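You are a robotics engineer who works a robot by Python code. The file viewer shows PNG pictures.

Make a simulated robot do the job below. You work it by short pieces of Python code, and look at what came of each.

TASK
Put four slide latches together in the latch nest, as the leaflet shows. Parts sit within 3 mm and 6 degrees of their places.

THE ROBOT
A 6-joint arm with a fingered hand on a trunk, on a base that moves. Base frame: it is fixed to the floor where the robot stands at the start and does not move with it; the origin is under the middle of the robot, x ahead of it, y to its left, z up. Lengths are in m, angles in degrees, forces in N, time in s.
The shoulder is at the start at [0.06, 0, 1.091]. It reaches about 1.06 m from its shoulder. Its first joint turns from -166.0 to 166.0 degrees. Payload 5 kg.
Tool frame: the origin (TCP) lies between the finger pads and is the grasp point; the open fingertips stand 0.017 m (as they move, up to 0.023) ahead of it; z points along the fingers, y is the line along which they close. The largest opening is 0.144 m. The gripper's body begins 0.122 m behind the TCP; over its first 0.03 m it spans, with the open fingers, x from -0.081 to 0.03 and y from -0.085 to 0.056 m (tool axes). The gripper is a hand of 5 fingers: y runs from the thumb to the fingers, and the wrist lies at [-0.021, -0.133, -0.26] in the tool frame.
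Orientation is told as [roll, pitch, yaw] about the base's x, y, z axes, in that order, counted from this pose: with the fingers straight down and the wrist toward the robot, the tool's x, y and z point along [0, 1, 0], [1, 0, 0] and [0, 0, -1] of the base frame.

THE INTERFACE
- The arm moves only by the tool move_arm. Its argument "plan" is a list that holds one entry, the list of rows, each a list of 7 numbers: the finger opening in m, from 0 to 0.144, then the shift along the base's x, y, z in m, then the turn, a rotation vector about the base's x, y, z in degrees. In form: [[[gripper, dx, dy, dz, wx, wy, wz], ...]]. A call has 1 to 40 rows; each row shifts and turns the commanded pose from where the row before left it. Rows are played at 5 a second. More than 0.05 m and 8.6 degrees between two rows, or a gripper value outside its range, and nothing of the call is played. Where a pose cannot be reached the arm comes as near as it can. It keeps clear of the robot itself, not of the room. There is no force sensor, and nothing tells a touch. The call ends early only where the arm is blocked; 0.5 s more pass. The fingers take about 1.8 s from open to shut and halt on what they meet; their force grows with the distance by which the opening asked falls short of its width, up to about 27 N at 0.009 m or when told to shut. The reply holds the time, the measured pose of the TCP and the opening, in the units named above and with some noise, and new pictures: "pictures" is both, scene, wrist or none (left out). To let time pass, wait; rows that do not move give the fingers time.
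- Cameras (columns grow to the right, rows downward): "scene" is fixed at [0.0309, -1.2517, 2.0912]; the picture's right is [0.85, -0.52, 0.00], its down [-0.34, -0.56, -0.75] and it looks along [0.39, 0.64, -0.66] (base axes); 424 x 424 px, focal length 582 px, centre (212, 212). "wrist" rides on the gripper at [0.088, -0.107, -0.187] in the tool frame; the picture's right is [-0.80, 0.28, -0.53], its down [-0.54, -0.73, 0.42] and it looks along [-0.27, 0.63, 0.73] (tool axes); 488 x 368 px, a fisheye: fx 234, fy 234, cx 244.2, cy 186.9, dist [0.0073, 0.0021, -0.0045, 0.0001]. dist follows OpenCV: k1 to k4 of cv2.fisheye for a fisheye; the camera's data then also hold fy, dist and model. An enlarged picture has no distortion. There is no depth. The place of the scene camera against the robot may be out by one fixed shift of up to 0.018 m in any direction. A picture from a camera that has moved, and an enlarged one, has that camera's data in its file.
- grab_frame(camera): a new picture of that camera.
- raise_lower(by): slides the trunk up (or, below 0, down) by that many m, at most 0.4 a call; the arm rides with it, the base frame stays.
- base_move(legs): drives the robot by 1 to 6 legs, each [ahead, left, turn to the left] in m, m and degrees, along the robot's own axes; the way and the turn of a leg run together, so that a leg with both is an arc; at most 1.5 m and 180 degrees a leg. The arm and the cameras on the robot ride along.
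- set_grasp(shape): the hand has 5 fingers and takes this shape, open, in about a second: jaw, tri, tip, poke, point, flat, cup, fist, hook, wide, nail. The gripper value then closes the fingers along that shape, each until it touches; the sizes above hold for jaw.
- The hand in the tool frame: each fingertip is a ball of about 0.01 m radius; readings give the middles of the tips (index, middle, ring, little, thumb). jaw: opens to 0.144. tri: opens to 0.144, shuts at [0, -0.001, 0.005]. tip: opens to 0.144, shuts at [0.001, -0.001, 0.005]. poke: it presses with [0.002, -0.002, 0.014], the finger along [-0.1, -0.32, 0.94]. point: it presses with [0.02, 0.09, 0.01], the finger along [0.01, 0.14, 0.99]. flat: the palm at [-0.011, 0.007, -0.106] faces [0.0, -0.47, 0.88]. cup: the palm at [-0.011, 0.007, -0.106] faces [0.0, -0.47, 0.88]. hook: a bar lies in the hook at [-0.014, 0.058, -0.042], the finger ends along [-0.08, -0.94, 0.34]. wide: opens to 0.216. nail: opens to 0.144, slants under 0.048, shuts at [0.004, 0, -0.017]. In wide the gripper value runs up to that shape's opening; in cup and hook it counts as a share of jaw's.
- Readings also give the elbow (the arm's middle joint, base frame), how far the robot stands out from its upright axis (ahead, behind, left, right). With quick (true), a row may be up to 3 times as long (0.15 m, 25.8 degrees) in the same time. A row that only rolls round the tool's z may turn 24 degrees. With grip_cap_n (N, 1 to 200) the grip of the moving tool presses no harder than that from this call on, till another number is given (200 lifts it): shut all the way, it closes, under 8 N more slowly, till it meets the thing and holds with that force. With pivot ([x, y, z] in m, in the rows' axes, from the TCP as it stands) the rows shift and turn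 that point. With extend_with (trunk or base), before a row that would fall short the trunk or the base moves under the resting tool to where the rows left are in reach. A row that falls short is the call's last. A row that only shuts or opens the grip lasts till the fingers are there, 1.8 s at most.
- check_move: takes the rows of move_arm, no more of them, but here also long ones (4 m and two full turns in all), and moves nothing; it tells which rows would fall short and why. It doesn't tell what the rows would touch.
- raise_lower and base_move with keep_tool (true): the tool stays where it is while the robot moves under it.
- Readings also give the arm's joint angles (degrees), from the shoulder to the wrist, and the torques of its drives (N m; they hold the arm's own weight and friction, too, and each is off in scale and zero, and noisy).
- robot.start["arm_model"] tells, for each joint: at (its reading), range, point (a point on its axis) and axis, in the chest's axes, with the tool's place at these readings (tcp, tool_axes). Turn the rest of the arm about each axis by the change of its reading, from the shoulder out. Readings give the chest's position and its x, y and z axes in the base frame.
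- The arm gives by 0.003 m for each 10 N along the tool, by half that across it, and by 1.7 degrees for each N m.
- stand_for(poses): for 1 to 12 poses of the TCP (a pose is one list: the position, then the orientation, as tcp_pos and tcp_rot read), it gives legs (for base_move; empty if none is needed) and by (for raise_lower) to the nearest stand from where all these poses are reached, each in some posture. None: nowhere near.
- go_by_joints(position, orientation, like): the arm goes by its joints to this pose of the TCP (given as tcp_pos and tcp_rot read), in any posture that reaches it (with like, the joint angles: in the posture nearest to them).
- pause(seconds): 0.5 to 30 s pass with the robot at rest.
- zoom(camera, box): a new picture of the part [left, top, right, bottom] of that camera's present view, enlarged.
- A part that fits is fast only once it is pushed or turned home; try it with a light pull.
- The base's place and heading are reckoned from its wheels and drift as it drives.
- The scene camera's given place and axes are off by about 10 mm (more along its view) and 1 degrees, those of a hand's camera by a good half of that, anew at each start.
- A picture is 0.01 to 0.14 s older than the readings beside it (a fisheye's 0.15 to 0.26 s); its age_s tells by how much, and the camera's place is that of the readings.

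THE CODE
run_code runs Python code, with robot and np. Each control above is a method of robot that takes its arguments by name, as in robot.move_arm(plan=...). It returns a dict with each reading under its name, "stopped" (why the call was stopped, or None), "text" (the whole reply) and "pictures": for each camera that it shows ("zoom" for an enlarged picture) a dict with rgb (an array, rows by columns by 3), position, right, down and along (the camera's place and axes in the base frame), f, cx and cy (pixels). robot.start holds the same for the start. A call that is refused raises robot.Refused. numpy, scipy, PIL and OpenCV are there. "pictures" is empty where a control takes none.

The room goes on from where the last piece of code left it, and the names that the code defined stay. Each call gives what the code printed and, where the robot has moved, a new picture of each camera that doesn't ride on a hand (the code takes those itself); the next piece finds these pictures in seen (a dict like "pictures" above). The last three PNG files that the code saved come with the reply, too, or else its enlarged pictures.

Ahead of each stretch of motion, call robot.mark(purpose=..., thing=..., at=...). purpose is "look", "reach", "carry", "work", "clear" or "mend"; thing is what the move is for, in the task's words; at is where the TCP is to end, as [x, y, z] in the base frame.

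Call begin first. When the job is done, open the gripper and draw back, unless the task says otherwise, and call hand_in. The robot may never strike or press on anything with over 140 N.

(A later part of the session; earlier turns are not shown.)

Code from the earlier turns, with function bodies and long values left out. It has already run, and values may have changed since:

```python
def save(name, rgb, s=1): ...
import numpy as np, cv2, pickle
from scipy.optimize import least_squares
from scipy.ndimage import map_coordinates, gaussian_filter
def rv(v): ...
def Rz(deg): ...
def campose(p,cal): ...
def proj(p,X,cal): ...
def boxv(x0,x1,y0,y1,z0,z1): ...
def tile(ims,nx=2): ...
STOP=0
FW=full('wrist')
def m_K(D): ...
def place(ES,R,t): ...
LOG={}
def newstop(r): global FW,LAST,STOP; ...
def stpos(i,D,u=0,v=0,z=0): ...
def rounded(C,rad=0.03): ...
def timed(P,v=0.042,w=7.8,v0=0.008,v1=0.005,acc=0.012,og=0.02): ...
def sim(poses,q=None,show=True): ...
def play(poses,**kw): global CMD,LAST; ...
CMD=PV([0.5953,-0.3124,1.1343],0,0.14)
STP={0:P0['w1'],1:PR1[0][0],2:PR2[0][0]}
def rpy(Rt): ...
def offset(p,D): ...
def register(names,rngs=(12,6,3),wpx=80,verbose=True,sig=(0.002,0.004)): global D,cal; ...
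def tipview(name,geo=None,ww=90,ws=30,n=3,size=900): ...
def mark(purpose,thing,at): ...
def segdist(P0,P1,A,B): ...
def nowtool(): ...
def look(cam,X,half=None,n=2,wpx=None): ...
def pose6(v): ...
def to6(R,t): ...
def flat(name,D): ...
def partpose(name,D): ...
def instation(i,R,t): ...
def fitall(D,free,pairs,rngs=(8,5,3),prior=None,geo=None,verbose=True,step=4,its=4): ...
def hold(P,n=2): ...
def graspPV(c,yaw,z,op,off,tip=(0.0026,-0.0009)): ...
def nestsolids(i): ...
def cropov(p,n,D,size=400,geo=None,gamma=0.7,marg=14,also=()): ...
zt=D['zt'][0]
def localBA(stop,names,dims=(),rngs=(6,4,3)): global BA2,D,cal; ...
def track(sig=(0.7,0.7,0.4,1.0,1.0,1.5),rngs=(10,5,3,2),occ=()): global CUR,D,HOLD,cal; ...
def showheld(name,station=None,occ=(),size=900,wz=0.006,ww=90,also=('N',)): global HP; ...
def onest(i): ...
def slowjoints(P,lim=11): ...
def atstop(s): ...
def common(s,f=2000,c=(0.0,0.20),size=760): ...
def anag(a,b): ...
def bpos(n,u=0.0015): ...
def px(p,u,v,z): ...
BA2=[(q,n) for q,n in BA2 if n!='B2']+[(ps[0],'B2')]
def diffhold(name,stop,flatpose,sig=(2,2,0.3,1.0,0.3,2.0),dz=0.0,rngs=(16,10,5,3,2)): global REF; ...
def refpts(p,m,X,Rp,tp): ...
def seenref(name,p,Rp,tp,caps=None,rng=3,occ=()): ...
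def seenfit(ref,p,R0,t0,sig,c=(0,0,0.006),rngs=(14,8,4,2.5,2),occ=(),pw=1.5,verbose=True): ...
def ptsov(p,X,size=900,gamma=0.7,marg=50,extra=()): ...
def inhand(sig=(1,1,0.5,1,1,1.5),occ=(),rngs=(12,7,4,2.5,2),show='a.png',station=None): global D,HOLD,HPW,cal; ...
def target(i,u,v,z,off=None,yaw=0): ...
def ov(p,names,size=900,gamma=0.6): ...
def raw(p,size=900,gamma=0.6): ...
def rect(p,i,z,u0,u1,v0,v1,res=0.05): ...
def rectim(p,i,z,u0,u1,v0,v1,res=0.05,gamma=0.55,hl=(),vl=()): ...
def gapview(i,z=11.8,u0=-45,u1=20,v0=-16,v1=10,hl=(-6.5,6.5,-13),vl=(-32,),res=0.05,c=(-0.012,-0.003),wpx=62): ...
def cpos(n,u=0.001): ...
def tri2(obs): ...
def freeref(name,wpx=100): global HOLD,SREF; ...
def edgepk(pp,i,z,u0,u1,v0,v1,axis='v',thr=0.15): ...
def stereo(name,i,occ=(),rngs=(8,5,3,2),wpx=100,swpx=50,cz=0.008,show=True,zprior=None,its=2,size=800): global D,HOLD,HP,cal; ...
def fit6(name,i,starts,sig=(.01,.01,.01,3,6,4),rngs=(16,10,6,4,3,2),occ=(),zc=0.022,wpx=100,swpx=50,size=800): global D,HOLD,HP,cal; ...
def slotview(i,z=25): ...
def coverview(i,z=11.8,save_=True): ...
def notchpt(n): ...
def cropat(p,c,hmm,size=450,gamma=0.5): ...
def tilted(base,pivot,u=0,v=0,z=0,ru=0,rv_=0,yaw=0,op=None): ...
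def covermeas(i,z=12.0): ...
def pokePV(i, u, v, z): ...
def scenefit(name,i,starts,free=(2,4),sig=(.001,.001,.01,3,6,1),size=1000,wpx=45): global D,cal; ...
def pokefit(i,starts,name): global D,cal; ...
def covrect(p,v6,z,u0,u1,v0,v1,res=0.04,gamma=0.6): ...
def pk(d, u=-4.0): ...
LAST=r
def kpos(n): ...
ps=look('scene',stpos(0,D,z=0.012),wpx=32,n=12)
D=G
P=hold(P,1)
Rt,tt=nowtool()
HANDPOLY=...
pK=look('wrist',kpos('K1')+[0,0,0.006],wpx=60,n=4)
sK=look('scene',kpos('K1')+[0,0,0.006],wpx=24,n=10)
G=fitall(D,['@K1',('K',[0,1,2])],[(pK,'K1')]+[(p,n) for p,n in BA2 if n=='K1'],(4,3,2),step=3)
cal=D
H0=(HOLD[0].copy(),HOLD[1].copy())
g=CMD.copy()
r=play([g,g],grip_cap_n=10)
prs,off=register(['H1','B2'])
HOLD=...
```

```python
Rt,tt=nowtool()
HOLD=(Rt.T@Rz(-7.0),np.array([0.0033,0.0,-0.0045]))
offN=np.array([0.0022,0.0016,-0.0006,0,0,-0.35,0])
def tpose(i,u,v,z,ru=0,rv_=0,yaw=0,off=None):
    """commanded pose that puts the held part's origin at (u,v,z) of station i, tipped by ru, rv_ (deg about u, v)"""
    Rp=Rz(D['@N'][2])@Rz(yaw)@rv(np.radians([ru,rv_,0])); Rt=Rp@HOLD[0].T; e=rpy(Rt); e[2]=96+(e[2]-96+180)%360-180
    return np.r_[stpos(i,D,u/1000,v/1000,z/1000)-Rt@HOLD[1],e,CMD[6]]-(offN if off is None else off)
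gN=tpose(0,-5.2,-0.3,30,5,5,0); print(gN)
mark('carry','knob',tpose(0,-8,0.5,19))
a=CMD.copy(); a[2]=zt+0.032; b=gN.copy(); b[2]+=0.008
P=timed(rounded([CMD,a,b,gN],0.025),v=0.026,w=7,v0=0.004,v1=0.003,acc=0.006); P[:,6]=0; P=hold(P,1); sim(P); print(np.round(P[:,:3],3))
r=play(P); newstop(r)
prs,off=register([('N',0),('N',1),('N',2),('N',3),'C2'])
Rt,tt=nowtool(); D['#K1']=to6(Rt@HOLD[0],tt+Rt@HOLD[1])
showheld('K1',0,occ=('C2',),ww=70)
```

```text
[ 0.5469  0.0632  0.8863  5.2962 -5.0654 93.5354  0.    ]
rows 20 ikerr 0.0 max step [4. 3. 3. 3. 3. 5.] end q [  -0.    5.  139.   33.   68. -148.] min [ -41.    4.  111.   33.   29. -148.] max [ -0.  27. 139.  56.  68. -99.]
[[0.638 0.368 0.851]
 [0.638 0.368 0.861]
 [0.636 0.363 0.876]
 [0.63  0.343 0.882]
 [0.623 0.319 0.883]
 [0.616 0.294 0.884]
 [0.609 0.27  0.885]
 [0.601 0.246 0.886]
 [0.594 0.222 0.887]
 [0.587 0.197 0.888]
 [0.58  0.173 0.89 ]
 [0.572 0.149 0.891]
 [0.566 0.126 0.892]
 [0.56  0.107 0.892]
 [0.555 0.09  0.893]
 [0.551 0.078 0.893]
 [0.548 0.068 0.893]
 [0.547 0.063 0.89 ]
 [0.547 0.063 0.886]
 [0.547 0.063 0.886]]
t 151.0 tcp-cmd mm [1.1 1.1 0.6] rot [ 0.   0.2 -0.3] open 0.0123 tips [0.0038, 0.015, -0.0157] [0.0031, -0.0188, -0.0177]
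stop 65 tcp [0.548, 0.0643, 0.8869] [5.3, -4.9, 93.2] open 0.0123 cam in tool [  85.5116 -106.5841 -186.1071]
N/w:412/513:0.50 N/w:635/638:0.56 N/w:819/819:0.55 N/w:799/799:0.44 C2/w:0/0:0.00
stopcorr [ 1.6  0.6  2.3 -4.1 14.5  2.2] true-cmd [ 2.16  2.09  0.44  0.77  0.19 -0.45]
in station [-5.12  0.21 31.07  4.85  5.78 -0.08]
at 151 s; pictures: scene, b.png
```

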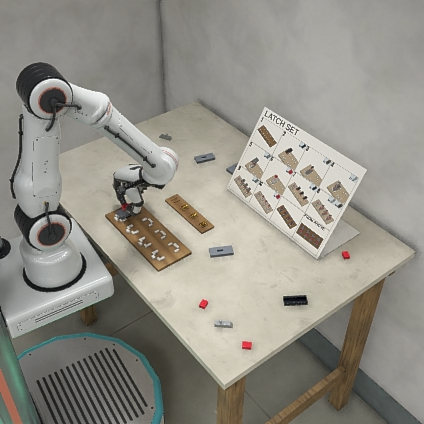

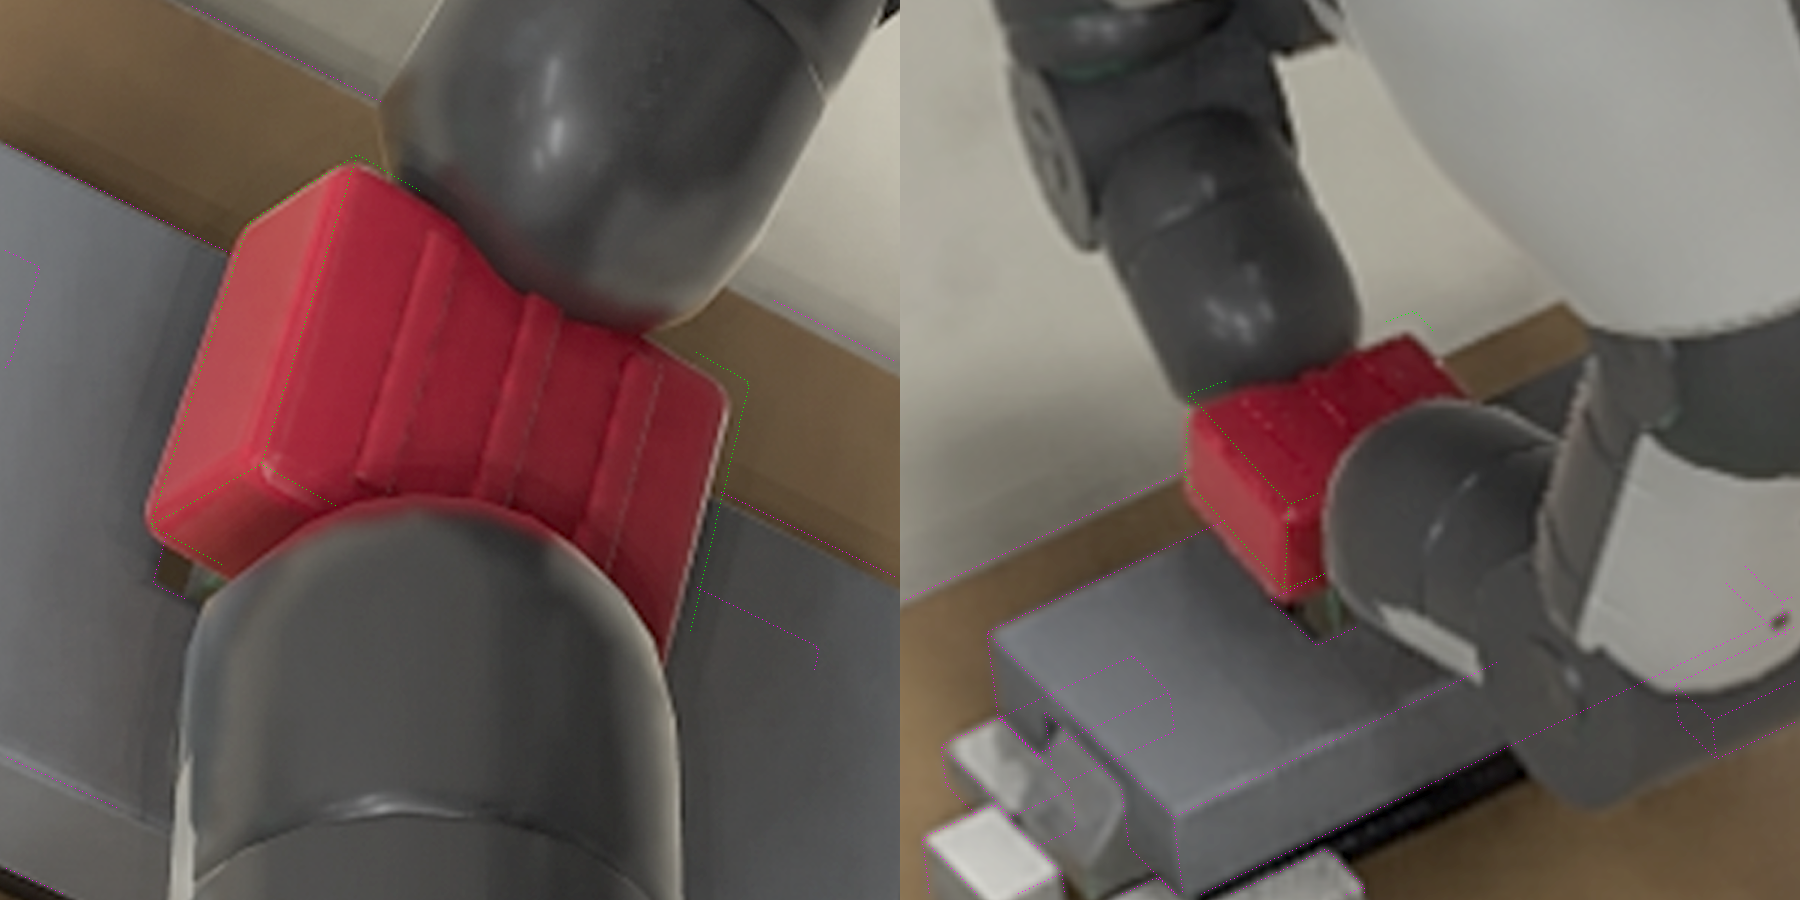

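```python
src='''
def redpts(p):
    if 'red' in p: return p['red']
    a=cv2.GaussianBlur(p['rgb'].astype(np.float32),(0,0),0.7); s=(a[...,0]-1.0*a[...,1])/(a[...,0]+a[...,1]+12)
    m=(s>0.27).astype(np.uint8); n,lab,st,_=cv2.connectedComponentsWithStats(m)
    if n<2: p['red']=(np.zeros((0,2)),np.zeros((0,2))); return p['red']
    k=1+np.argmax(st[1:,4]); m=(lab==k).astype(np.uint8); c=max(cv2.findContours(m,cv2.RETR_EXTERNAL,cv2.CHAIN_APPROX_NONE)[0],key=len)[:,0].astype(float)+0.5
    c=np.c_[gaussian_filter(c[:,0],2,mode='wrap'),gaussian_filter(c[:,1],2,mode='wrap')]; t=np.roll(c,-3,0)-np.roll(c,3,0); t/=np.linalg.norm(t,axis=1)[:,None]+1e-9
    nr=np.c_[-t[:,1],t[:,0]]
    if np.mean(np.sum((c-c.mean(0))*nr,1))<0: nr=-nr
    ch=a[...,0]-a[...,1]; ss=np.arange(-5,5.01,0.25); q=c[:,None]+ss[None,:,None]*nr[:,None]-0.5
    pr=map_coordinates(ch,[q[...,1],q[...,0]],order=1,mode='nearest'); i=pr[:,:6].mean(1); o=pr[:,-5:].mean(1)
    f=np.clip((pr-o[:,None])/np.maximum(i-o,1)[:,None],0,1); off=ss[0]+f.sum(1)*0.25-0.125
    p['red']=((c+off[:,None]*nr)[::2],nr[::2]); return p['red']
def khull(p,R,t,K):
    a,b,h,r=K; V=boxv(-a/2+r,a/2-r,-b/2+r,b/2-r,r,h-r)@R.T+t; uv=proj(p,V,D)
    Rc,o=campose(p,D); i=cv2.convexHull(uv.astype(np.float32),returnPoints=False)[:,0]
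    return uv[i],r*p['f']/((V[i]-o)@Rc[:,2])
def ksd(p,Q,R,t,K):
    H,rp=khull(p,R,t,K); A=H; B=np.roll(H,-1,0); rb=np.roll(rp,-1); d=B-A; L2=np.sum(d*d,1)
    s=np.clip(np.einsum('nkj,kj->nk',Q[:,None]-A,d)/L2,0,1); X=Q[:,None]-A-s[...,None]*d; dist=np.linalg.norm(X,axis=2); k=np.argmin(dist,1); n=np.arange(len(Q))
    cr=d[None,:,0]*(Q[:,None,1]-A[:,1])-d[None,:,1]*(Q[:,None,0]-A[:,0]); ins=(cr>0).all(1)|(cr<0).all(1)
    return np.where(ins,-1,1)*dist[n,k]-(rp[k]*(1-s[n,k])+rb[k]*s[n,k])
def kfree(p,grow=0.0012):
    """outline points that do not border on a finger"""
    Q,N=redpts(p); ok=np.ones(len(Q),bool); Rc,o=campose(p,D); Qo=Q+2*N
    dirs=np.c_[(Qo[:,0]-p['cx'])/p['f'],(Qo[:,1]-p['cy'])/p['f'],np.ones(len(Q))]@Rc.T
    for A,B,r in p.get('caps',[]): ok&=segdist(np.tile(o,(len(Q),1)),o+3*dirs,A,B)>r+grow
    return Q[ok]
KD=globals().get('KD',np.array([0.024,0.017,0.0102,0.0008]))
def kfit(ps,v0,sig,free=(0,1,2,3,4,5),grow=0.0,pw=3.0,verbose=True):
    Qs=[kfree(p,grow) for p in ps]; sc=np.array([1e-3,1e-3,1e-3,1,1,1]); free=list(free); x=np.zeros(len(free))
    def vv(x): v=v0.copy(); v[free]+=x*sc[free]; return v
    for s in (8,4,2,1,0.7):
        def f(x):
            R,t=pose6(vv(x)); r=np.concatenate([ksd(p,Q,R,t,KD)*(1.0 if p['cam']=='wrist' else 1.3) for p,Q in zip(ps,Qs)])
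            return np.r_[np.sign(r)*np.sqrt(np.log1p((r/s)**2))*s,pw*x/np.array(sig)[free]]
        so=least_squares(f,x); x=so.x
    v=vv(x)
    if verbose: print([(len(Q),round(float(np.median(np.abs(ksd(p,Q,*pose6(v),KD)))),2)) for p,Q in zip(ps,Qs)],'sd',np.round(np.sqrt(np.diag(np.linalg.inv(so.jac.T@so.jac)))*2,2))
    return v,Qs
def kov(p,v,Q,size=800,marg=35):
    R,t=pose6(v); E=place(m_K(dict(K=KD[:3])),R,t)[0]; uv=proj(p,E.reshape(-1,3),D); m=(uv.max(0)+uv.min(0))/2; h=max(uv.max(0)-uv.min(0))/2+marg; s=size/2/h
    M=np.array([[s,0,size/2-s*m[0]+(s-1)/2],[0,s,size/2-s*m[1]+(s-1)/2]])
    im=cv2.warpAffine((255*(p['rgb']/255.)**0.7).astype(np.uint8),M,(size,size),flags=cv2.INTER_CUBIC); T=lambda x:(x-m)*s+size/2
    for a,b in uv.reshape(-1,2,2):
        for q in T(np.linspace(a,b,25)): cv2.circle(im,(int(q[0]),int(q[1])),1,(0,255,0),-1)
    for q in T(Q): cv2.circle(im,(int(q[0]),int(q[1])),1,(0,200,255),-1)
    return im
'''
open('lib11.py','w').write(src); exec(src)
fr=[pK,sK,LOG[62]['prs'][0][0]]; Qs=[kfree(p) for p in fr]
def f(x):
    v=np.r_[D['@K1'][0]+x[0]/1000,D['@K1'][1]+x[1]/1000,zt,0,0,D['@K1'][2]+x[2]]; r=np.concatenate([ksd(p,Q,*pose6(v),x[3:]/1000) for p,Q in zip(fr,Qs)])
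    return np.r_[np.sign(r)*np.sqrt(np.log1p(r**2)),(x[3:]-[24,17,10.2,0.8])/[0.3,0.3,0.15,0.1]]
so=least_squares(f,np.array([0,0,0,24,17,10.2,0.8])); print(np.round(so.x,2),np.median(np.abs(so.fun))); KD=so.x[3:]/1000
vfree=np.r_[D['@K1'][0]+so.x[0]/1000,D['@K1'][1]+so.x[1]/1000,zt,0,0,D['@K1'][2]+so.x[2]]
save('a.png',tile([kov(p,vfree,Q,600) for p,Q in zip(fr,Qs)],3))
v6,_=kfit(fr[:2],vfree,(5,5,5,10,10,10)); print('free 6dof check',np.round((v6-vfree)*[1000,1000,1000,1,1,1],2))
prs,off=register([('N',0),('N',1),('N',2),('N',3)])
def knobmeas(name,i,v0=None,sig=(3,3,1.5,4,5,4)):
    global D,cal,HOLD,KP
    Rt,tt=nowtool(); v0=to6(Rt@HOLD[0],tt+Rt@HOLD[1]) if v0 is None else v0; c=v0[:3]+[0,0,0.004]
    KP=[look('wrist',c,wpx=64,n=4),look('scene',c,wpx=26,n=14)]
    v,Qs=kfit(KP,v0,sig); D['#'+name]=v; cal=D; Rp,tp=pose6(v); HOLD=(Rt.T@Rp,Rt.T@(tp-tt))
    print('in station',np.round(instation(i,Rp,tp),2),'in tool',np.round(HOLD[1]*1000,1))
    save('b.png',tile([kov(p,v,Q,800,45) for p,Q in zip(KP,Qs)],2))
knobmeas('K1',0)
```

```text
[ 0.33 -0.07 -0.   23.55 17.52 10.56  0.89] 0.19916001535514005
[(261, 0.17), (60, 0.61)] sd [0.1  0.15 0.18 0.86 0.63 0.42]
free 6dof check [-0.05 -0.07  0.1  -0.1   0.04 -0.04]
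N/w:367/469:0.45 N/w:616/619:0.59 N/w:817/818:0.56 N/w:794/795:0.42
stopcorr [ 1.   0.6  2.1 -3.7 11.4  1.7] true-cmd [ 2.15  2.09  0.44  0.6   0.18 -0.47]
[(143, 0.2), (68, 2.93)] sd [0.16 0.37 0.43 1.11 0.79 0.45]
in station [-5.68 -0.26 30.42  3.79  5.65 -1.02] in tool [ 3.7 -0.5 -3.8]
at 151 s; pictures: a.png, b.png
```

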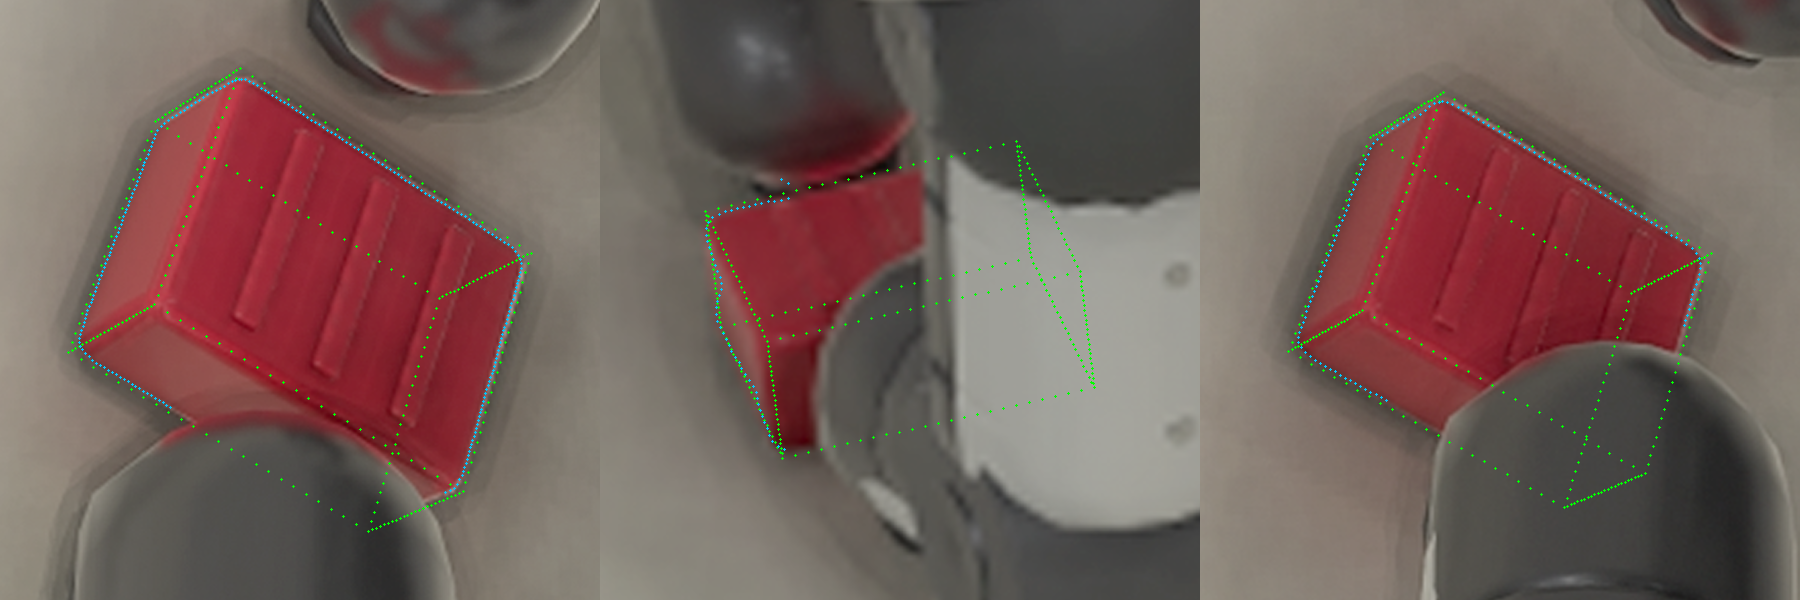

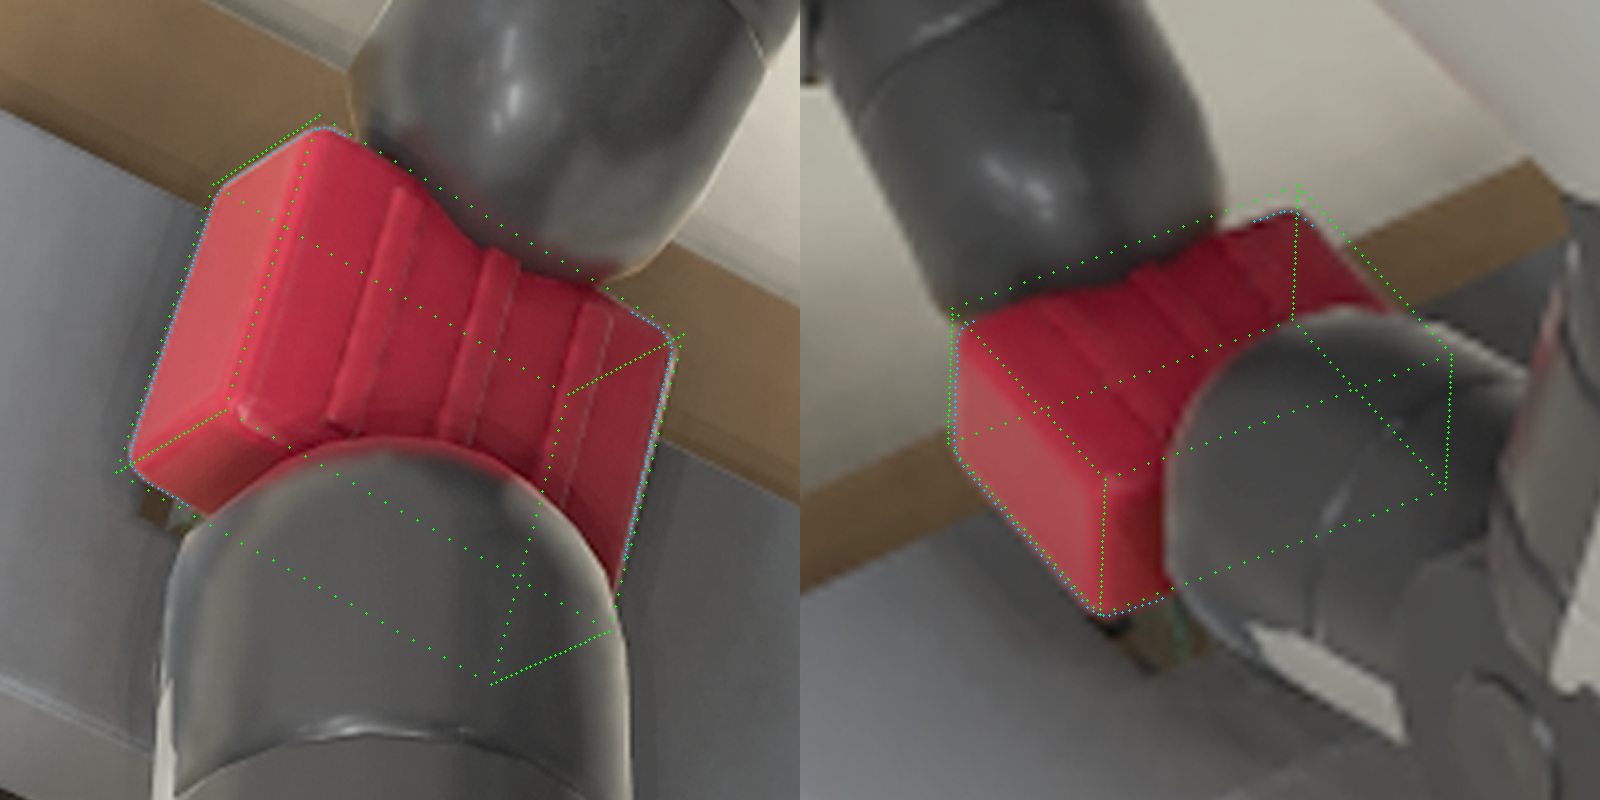

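```python
def kfit(ps,v0,sig,free=(0,1,2,3,4,5),grow=0.0,pw=3.0,verbose=True,ws=2.0):
    Qs=[kfree(p,grow) for p in ps]; sc=np.array([1e-3,1e-3,1e-3,1,1,1]); free=list(free); n=len(free); x=np.zeros(n+len(ps))
    def vv(x): v=v0.copy(); v[free]+=x[:n]*sc[free]; return v
    def rs(x):
        R,t=pose6(vv(x)); return [ksd(p,Q,R,t,KD)-d for p,Q,d in zip(ps,Qs,x[n:])]
    for s in (12,6,3,1.5,1.0):
        def f(x):
            r=np.concatenate([np.sign(r)*np.sqrt(np.log1p((r/s)**2))*s*(1 if p['cam']=='wrist' else ws) for p,r in zip(ps,rs(x))])
            return np.r_[r,pw*x[:n]/np.array(sig)[free],pw*x[n:]/0.7]
        so=least_squares(f,x); x=so.x
    v=vv(x)
    if verbose: print([(len(r),round(float(np.median(np.abs(r))),2)) for r in rs(x)],'dil',np.round(x[n:],2),'sd',np.round(np.sqrt(np.diag(np.linalg.inv(so.jac.T@so.jac)))[:n]*2,2),'cost',round(so.cost))
    return v,Qs
def tipcaps():
    Rt,tt=nowtool(); ft=np.array(LAST['fingertips']); i,t=ft[0],ft[4]
    L=[(i+[0,-0.001,0.001],i+[0.002,0.011,-0.024],0.0108),(t+[0.001,0.0005,0.001],t+[-0.001,-0.026,-0.008],0.0122)]
    return [(tt+Rt@a,tt+Rt@b,r) for a,b,r in L]
for p in KP: p['caps']=tipcaps()
for dz,dp in ((0,0),(-1.5,3),(-1,5)):
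    v0=D['#K1']+[0,0,dz/1000,0,dp,0]; v,Qs=kfit(KP,v0,(3,3,2,4,6,4)); print(np.round(instation(0,*pose6(v)),2))
save('b.png',tile([kov(p,v,Q,800,45) for p,Q in zip(KP,Qs)],2))
```

```text
[(139, 0.53), (72, 0.24)] dil [0.36 0.01] sd [0.11 0.26 0.25 0.74 0.6  0.36] cost 97
[-4.64  1.9  27.3   3.22  5.58 -1.1 ]
[(139, 0.47), (72, 0.23)] dil [0.41 0.02] sd [0.11 0.26 0.25 0.74 0.59 0.36] cost 90
[-4.61  1.97 27.22  3.26  5.66 -1.09]
[(139, 0.51), (72, 0.23)] dil [0.4  0.03] sd [0.11 0.26 0.25 0.73 0.59 0.36] cost 94
[-4.63  1.94 27.25  3.29  5.72 -1.06]
at 151 s; pictures: b.png
```

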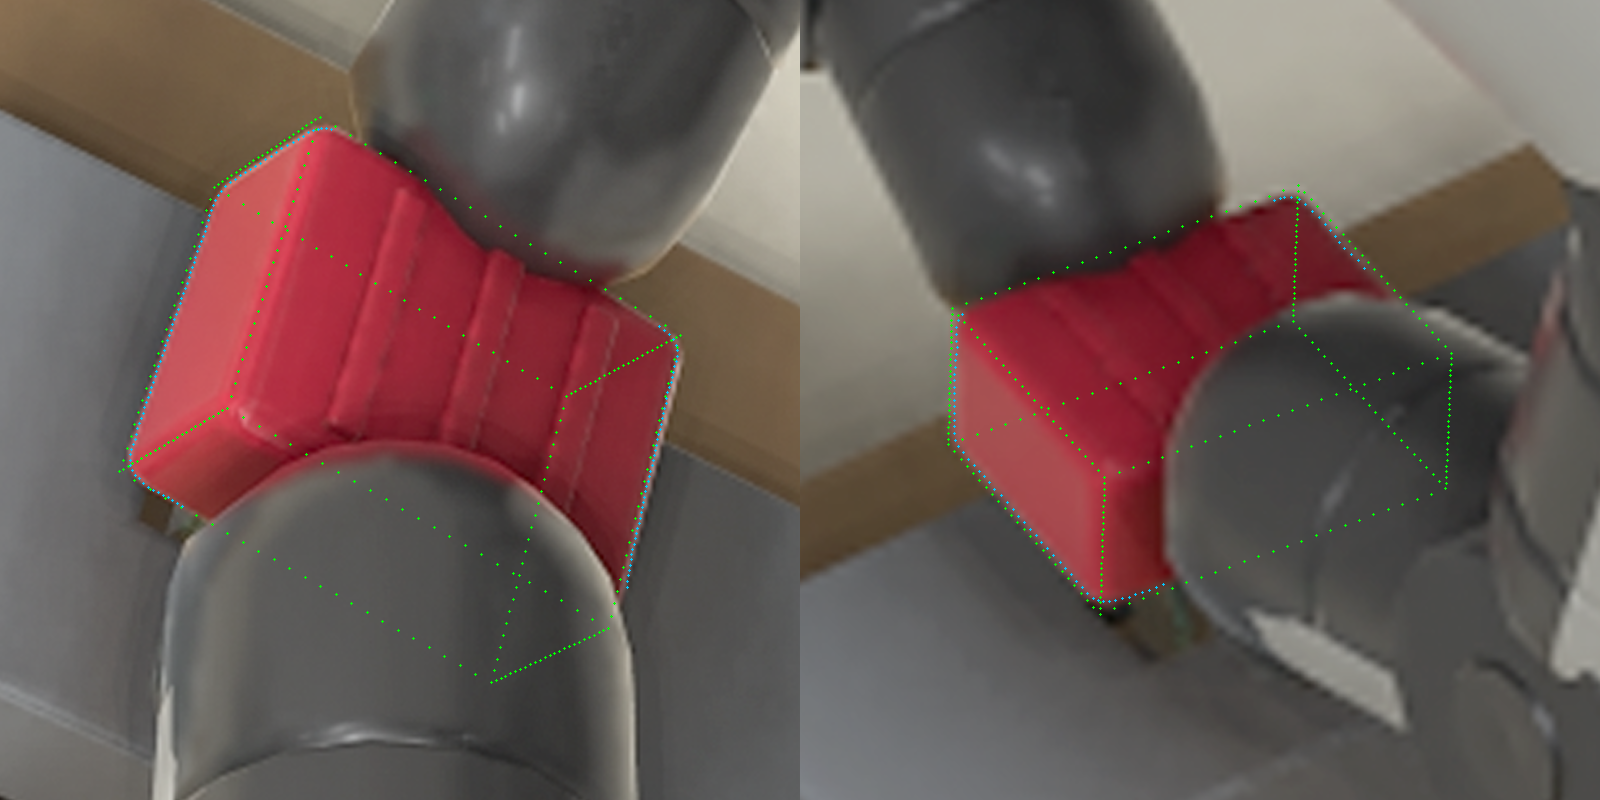

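```python
r=robot.pause(seconds=0.5); newstop(r); print(FW.get('age_s'))
prs,off=register([('N',0),('N',1),('N',2),('N',3)])
def knobmeas(name,i,v0=None,sig=(3,3,2,4,5,4)):
    global D,cal,HOLD,KP
    Rt,tt=nowtool(); v0=to6(Rt@HOLD[0],tt+Rt@HOLD[1]) if v0 is None else v0; c=v0[:3]+[0,0,0.004]
    KP=[look('wrist',c,wpx=64,n=4),look('scene',c,wpx=26,n=14)]
    for p in KP: p['caps']=tipcaps()
    v,Qs=kfit(KP[:1],v0,sig); print('wrist only',np.round(instation(i,*pose6(v)),2))
    v,Qs=kfit(KP,v0,sig); D['#'+name]=v; cal=D; Rp,tp=pose6(v); HOLD=(Rt.T@Rp,Rt.T@(tp-tt))
    print('in station',np.round(instation(i,Rp,tp),2),'in tool',np.round(HOLD[1]*1000,1))
    save('b.png',tile([kov(p,v,Q,800,45) for p,Q in zip(KP,Qs)],2))
knobmeas('K1',0)
pw=look('wrist',stpos(0,D,u=-0.012,z=0.018),wpx=90,n=4); ps=look('scene',stpos(0,D,u=-0.012,z=0.018),wpx=36,n=10)
for nm,pp in (('w',pw),('s',ps)):
    print(nm,'cover far top',edgepk(pp,0,18.3,-32,-24,12,21,thr=0.4),'near bottom',edgepk(pp,0,8.1,-32,-24,-20,-12,thr=0.3),'stop far',edgepk(pp,0,8.8,-47,-43,3,9,thr=0.4))
```

```text
stop 66 tcp [0.5479, 0.0642, 0.8869] [5.3, -4.9, 93.2] open 0.0123 cam in tool [  85.5052 -106.4846 -186.0991]
0.211
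N/w:420/523:0.50 N/w:638/640:0.55 N/w:814/815:0.54 N/w:799/800:0.42
stopcorr [ 1.3  0.4  1.7 -4.6 13.1  2.5] true-cmd [ 2.04  1.73 -0.23  0.69  0.23 -0.44]
[(139, 0.27)] dil [0.13] sd [0.27 0.56 0.75 1.15 0.96 0.5 ] cost 12
wrist only [-5.99 -1.02 30.17  2.4   6.33 -0.99]
[(139, 0.55), (72, 0.34)] dil [0.26 0.19] sd [0.1  0.25 0.25 0.74 0.63 0.36] cost 60
in station [-5.55 -0.   28.93  2.55  5.81 -1.23] in tool [ 3.4 -0.  -3. ]
w cover far top [(16.75, 0.46)] near bottom [(-14.85, 0.26), (-15.25, 0.18), (-15.75, 0.11), (-16.35, 0.23), (-17.9, 0.13)] stop far [(6.2, 0.86)]
s cover far top [(16.7, 0.25)] near bottom [(-14.95, 0.34), (-16.8, 0.51)] stop far [(5.9, 0.5)]
at 152 s; pictures: scene, b.png
```

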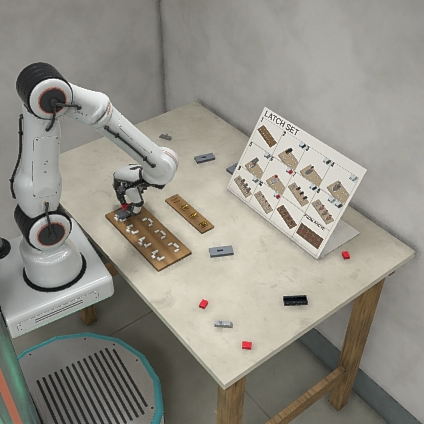

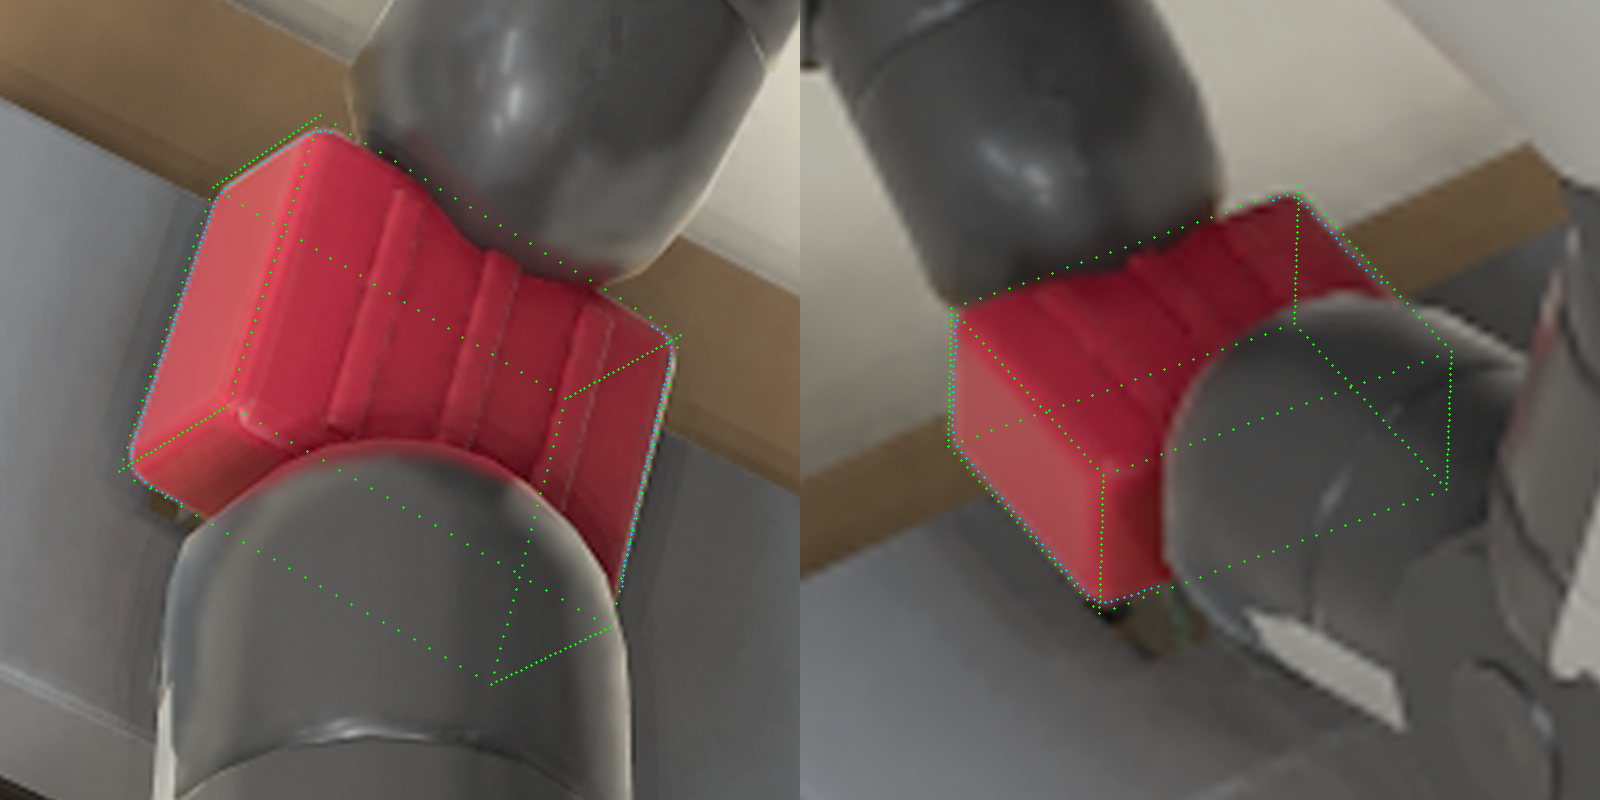

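```python
p2=look('scene',stpos(0,D,u=-0.008,z=0.020),wpx=14,n=16); p1=look('wrist',stpos(0,D,u=-0.009,z=0.020),wpx=36,n=4)
save('a.png',np.vstack([rectim(pp,0,18.3,-18,4,-8,8,0.03,gamma=0.45,hl=(-4,-2,0,2),vl=(-12,-10,-8,-6)) for pp in (p1,p2)]))
for p in (pw,ps): p['occ']=nestsolids(0)+flat('C2',D)[1]+flat('K1',D)[1]
G=fitall(D,[('#B3',[0,1])],[(pw,'B3'),(ps,'B3')],(5,3,2),step=3); print('B3',np.round(instation(0,*partpose('B3',G)),2))
for p in (pw,ps): p['occ']=flat('K1',D)[1]
G=fitall(G,[('#C2',[0,1,2,5])],[(pw,'C2'),(ps,'C2')],(5,3,2),step=3); print('C2',np.round(instation(0,*partpose('C2',G)),2)); D=G; cal=D
save('b.png',tile([cropov(p,'C2',D,800,gamma=0.6,marg=20,also=('B3',)) for p in (pw,ps)],2))
```

```text
B3/w:53/58:0.09 B3/s:26/39:0.75
B3 [-15.32   1.11   3.     0.     0.     0.  ]
C2/w:217/243:0.21 C2/s:169/226:0.45
C2 [0.53 0.73 8.25 0.   0.   0.18]
at 152 s; pictures: a.png, b.png
```

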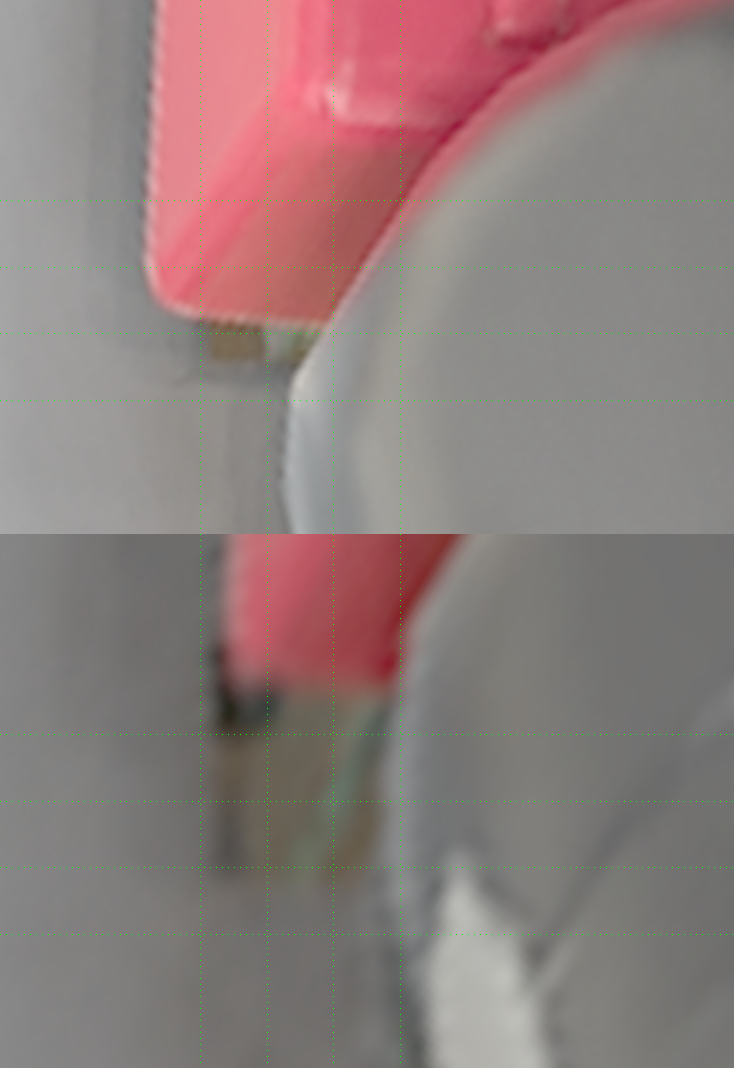

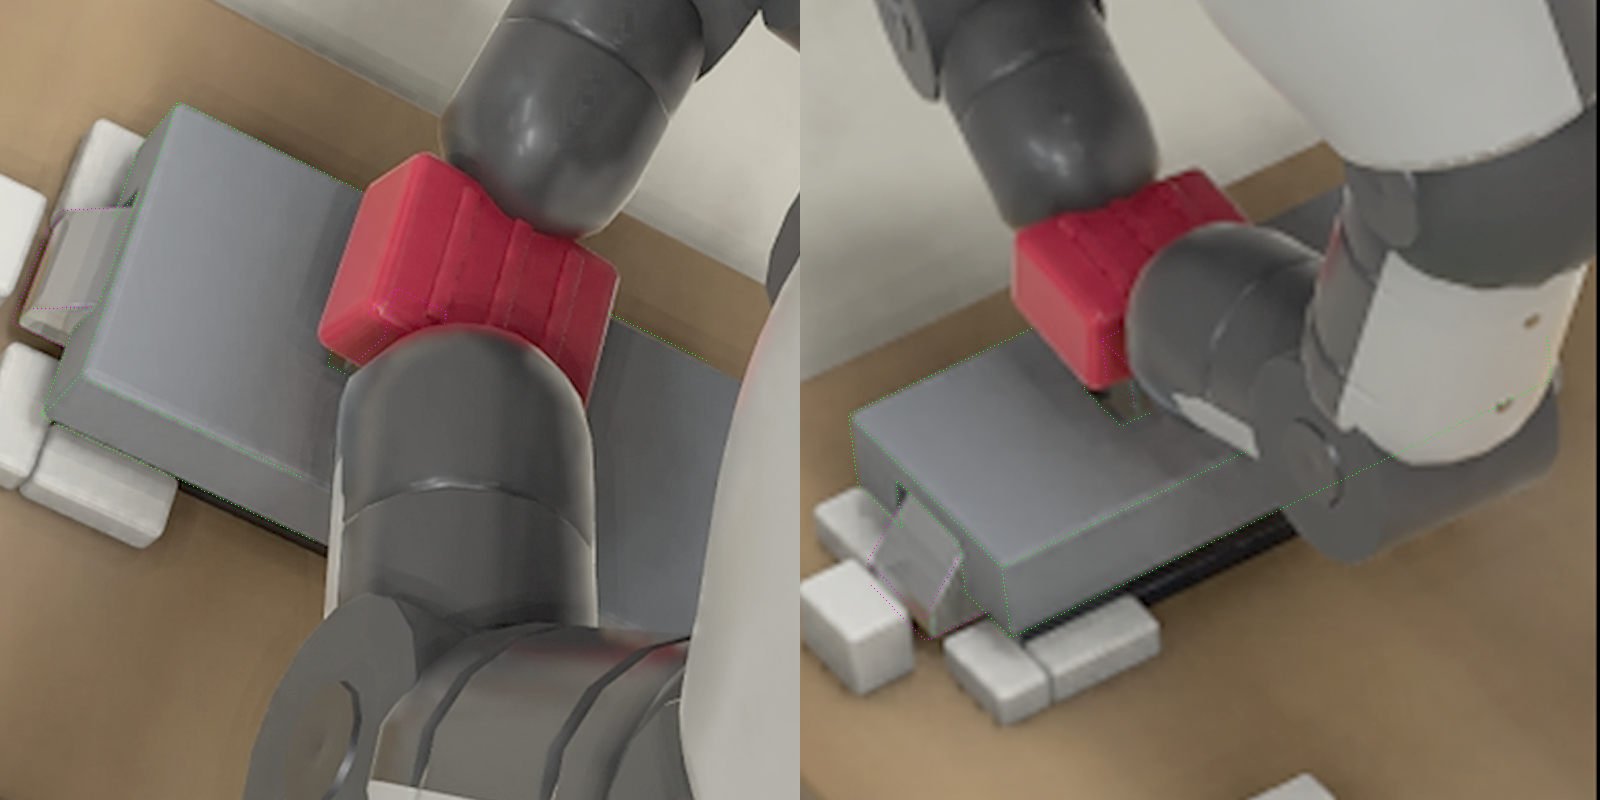

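```python
off=offset(STP[STOP],D); BASE=CMD.copy(); PIV=D['#K1'][:3]-off[:3]
T=lambda *a,**k:tilted(BASE,PIV,*a,**k)
P=np.array([T(0.2,0,-1.8,1,0,0.6),T(0.2,0,-3.4,2,0,1.2),T(0.2,0,-4.6,2,0,1.2),T(-0.6,0.5,-5.0,2,0,1.2),T(-1.6,1.2,-5.3,2,0,1.2),T(-2.8,1.9,-5.6,2,0,1.2),T(-3.9,2.4,-5.9,2,0,1.2)])
r=play(hold(P,3)); newstop(r); print(r['joint torques'])
prs,off=register([('N',0),('N',1),('N',2),('N',3)])
knobmeas('K1',0)
```

```text
t 153.6 tcp-cmd mm [ 0.9  1.1 -0.5] rot [ 0.   0.2 -0.3] open 0.013 tips [0.0038, 0.015, -0.0157] [0.004, -0.0192, -0.0179]
stop 67 tcp [0.5436, 0.0665, 0.8799] [5.4, -6.9, 94.4] open 0.013 cam in tool [  85.935  -106.6479 -188.3781]
[0.8, -14.75, -0.26, -9.77, 1.32, 2.36, -0.02]
N/w:344/449:0.50 N/w:624/625:0.55 N/w:781/781:0.54 N/w:822/822:0.37
stopcorr [ 2.6  0.3  0.7 -3.7 14.6  0. ] true-cmd [ 2.41  1.26 -0.28  0.87  0.28 -0.4 ]
[(141, 0.3)] dil [0.32] sd [0.24 0.57 0.72 1.22 0.96 0.54] cost 15
wrist only [-8.93  0.89 24.01  4.86  4.28 -0.36]
[(141, 0.66), (76, 0.34)] dil [0.59 0.24] sd [0.11 0.29 0.27 0.8  0.66 0.39] cost 64
in station [-8.47  2.07 22.77  4.87  3.79 -0.71] in tool [ 2.7  0.2 -2.8]
at 154 s; pictures: scene, b.png
```

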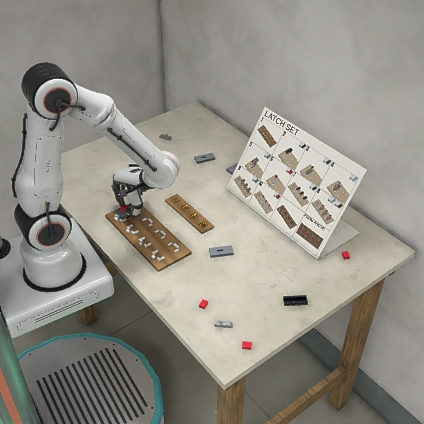

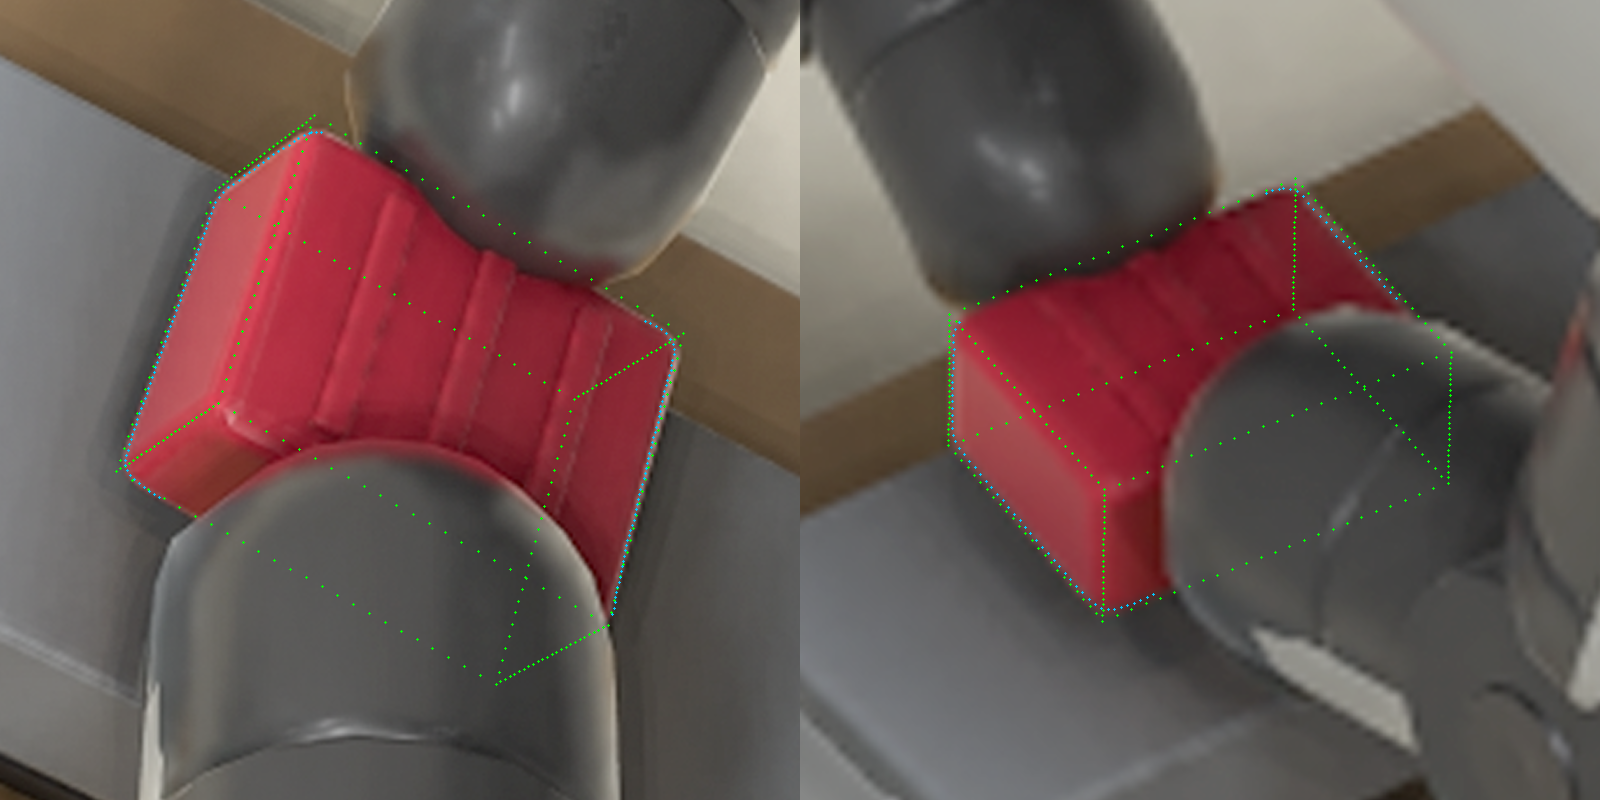

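```python
off=offset(STP[STOP],D); BASE=CMD.copy(); PIV=D['#K1'][:3]-off[:3]
mark('work','knob',T(0.8,-0.8,-4.2,-4.7,-5.4,0.3))
P=np.array([T(0.3,-0.3,-0.8,-1.6,-1.8,0.1),T(0.6,-0.6,-1.8,-3.3,-3.8,0.2),T(0.8,-0.8,-3.2,-4.7,-5.4,0.3),T(0.8,-0.9,-5.5,-4.7,-5.4,0.3),T(0.7,-1.1,-8,-4.7,-5.4,0.3),T(0.6,-1.3,-10.5,-4.7,-5.4,0.3)])
r=play(hold(P,3),grip_cap_n=20); newstop(r); print(r['joint torques'])
prs,off=register([('N',0),('N',1),('N',2),('N',3)])
knobmeas('K1',0,v0=np.r_[stpos(0,D,-0.0083,0.001,0.019),0,0,D['@N'][2]])
```

```text
t 155.5 tcp-cmd mm [2.1 1.4 4.6] rot [-0.1  0.  -0.2] open 0.0131 tips [0.0038, 0.015, -0.0157] [0.0031, -0.0177, -0.0183]
stop 68 tcp [0.5459, 0.0653, 0.8747] [-0.2, -2.4, 95.3] open 0.0131 cam in tool [  86.7715 -107.5698 -187.5729]
[0.85, -10.88, 0.08, -7.83, 0.29, 0.25, -0.3]
N/w:324/438:0.82 N/w:635/638:0.42 N/w:746/748:0.39 N/w:781/782:0.40
stopcorr [-0.4  0.1 -0.2  0.5 -1.8  1.8] true-cmd [ 2.64  1.57  4.84 -0.13 -0.14 -0.17]
[(135, 0.22)] dil [0.19] sd [0.33 0.53 0.73 1.08 0.99 0.53] cost 8
wrist only [-8.38  0.17 19.51 -0.43  0.51  0.07]
[(135, 0.34), (68, 0.29)] dil [ 0.23 -0.16] sd [0.12 0.25 0.27 0.72 0.6  0.37] cost 31
in station [-8.29  0.37 19.24 -0.31  0.47  0.23] in tool [ 3.4 -0.4 -4.8]
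at 156 s; pictures: scene, b.png
```

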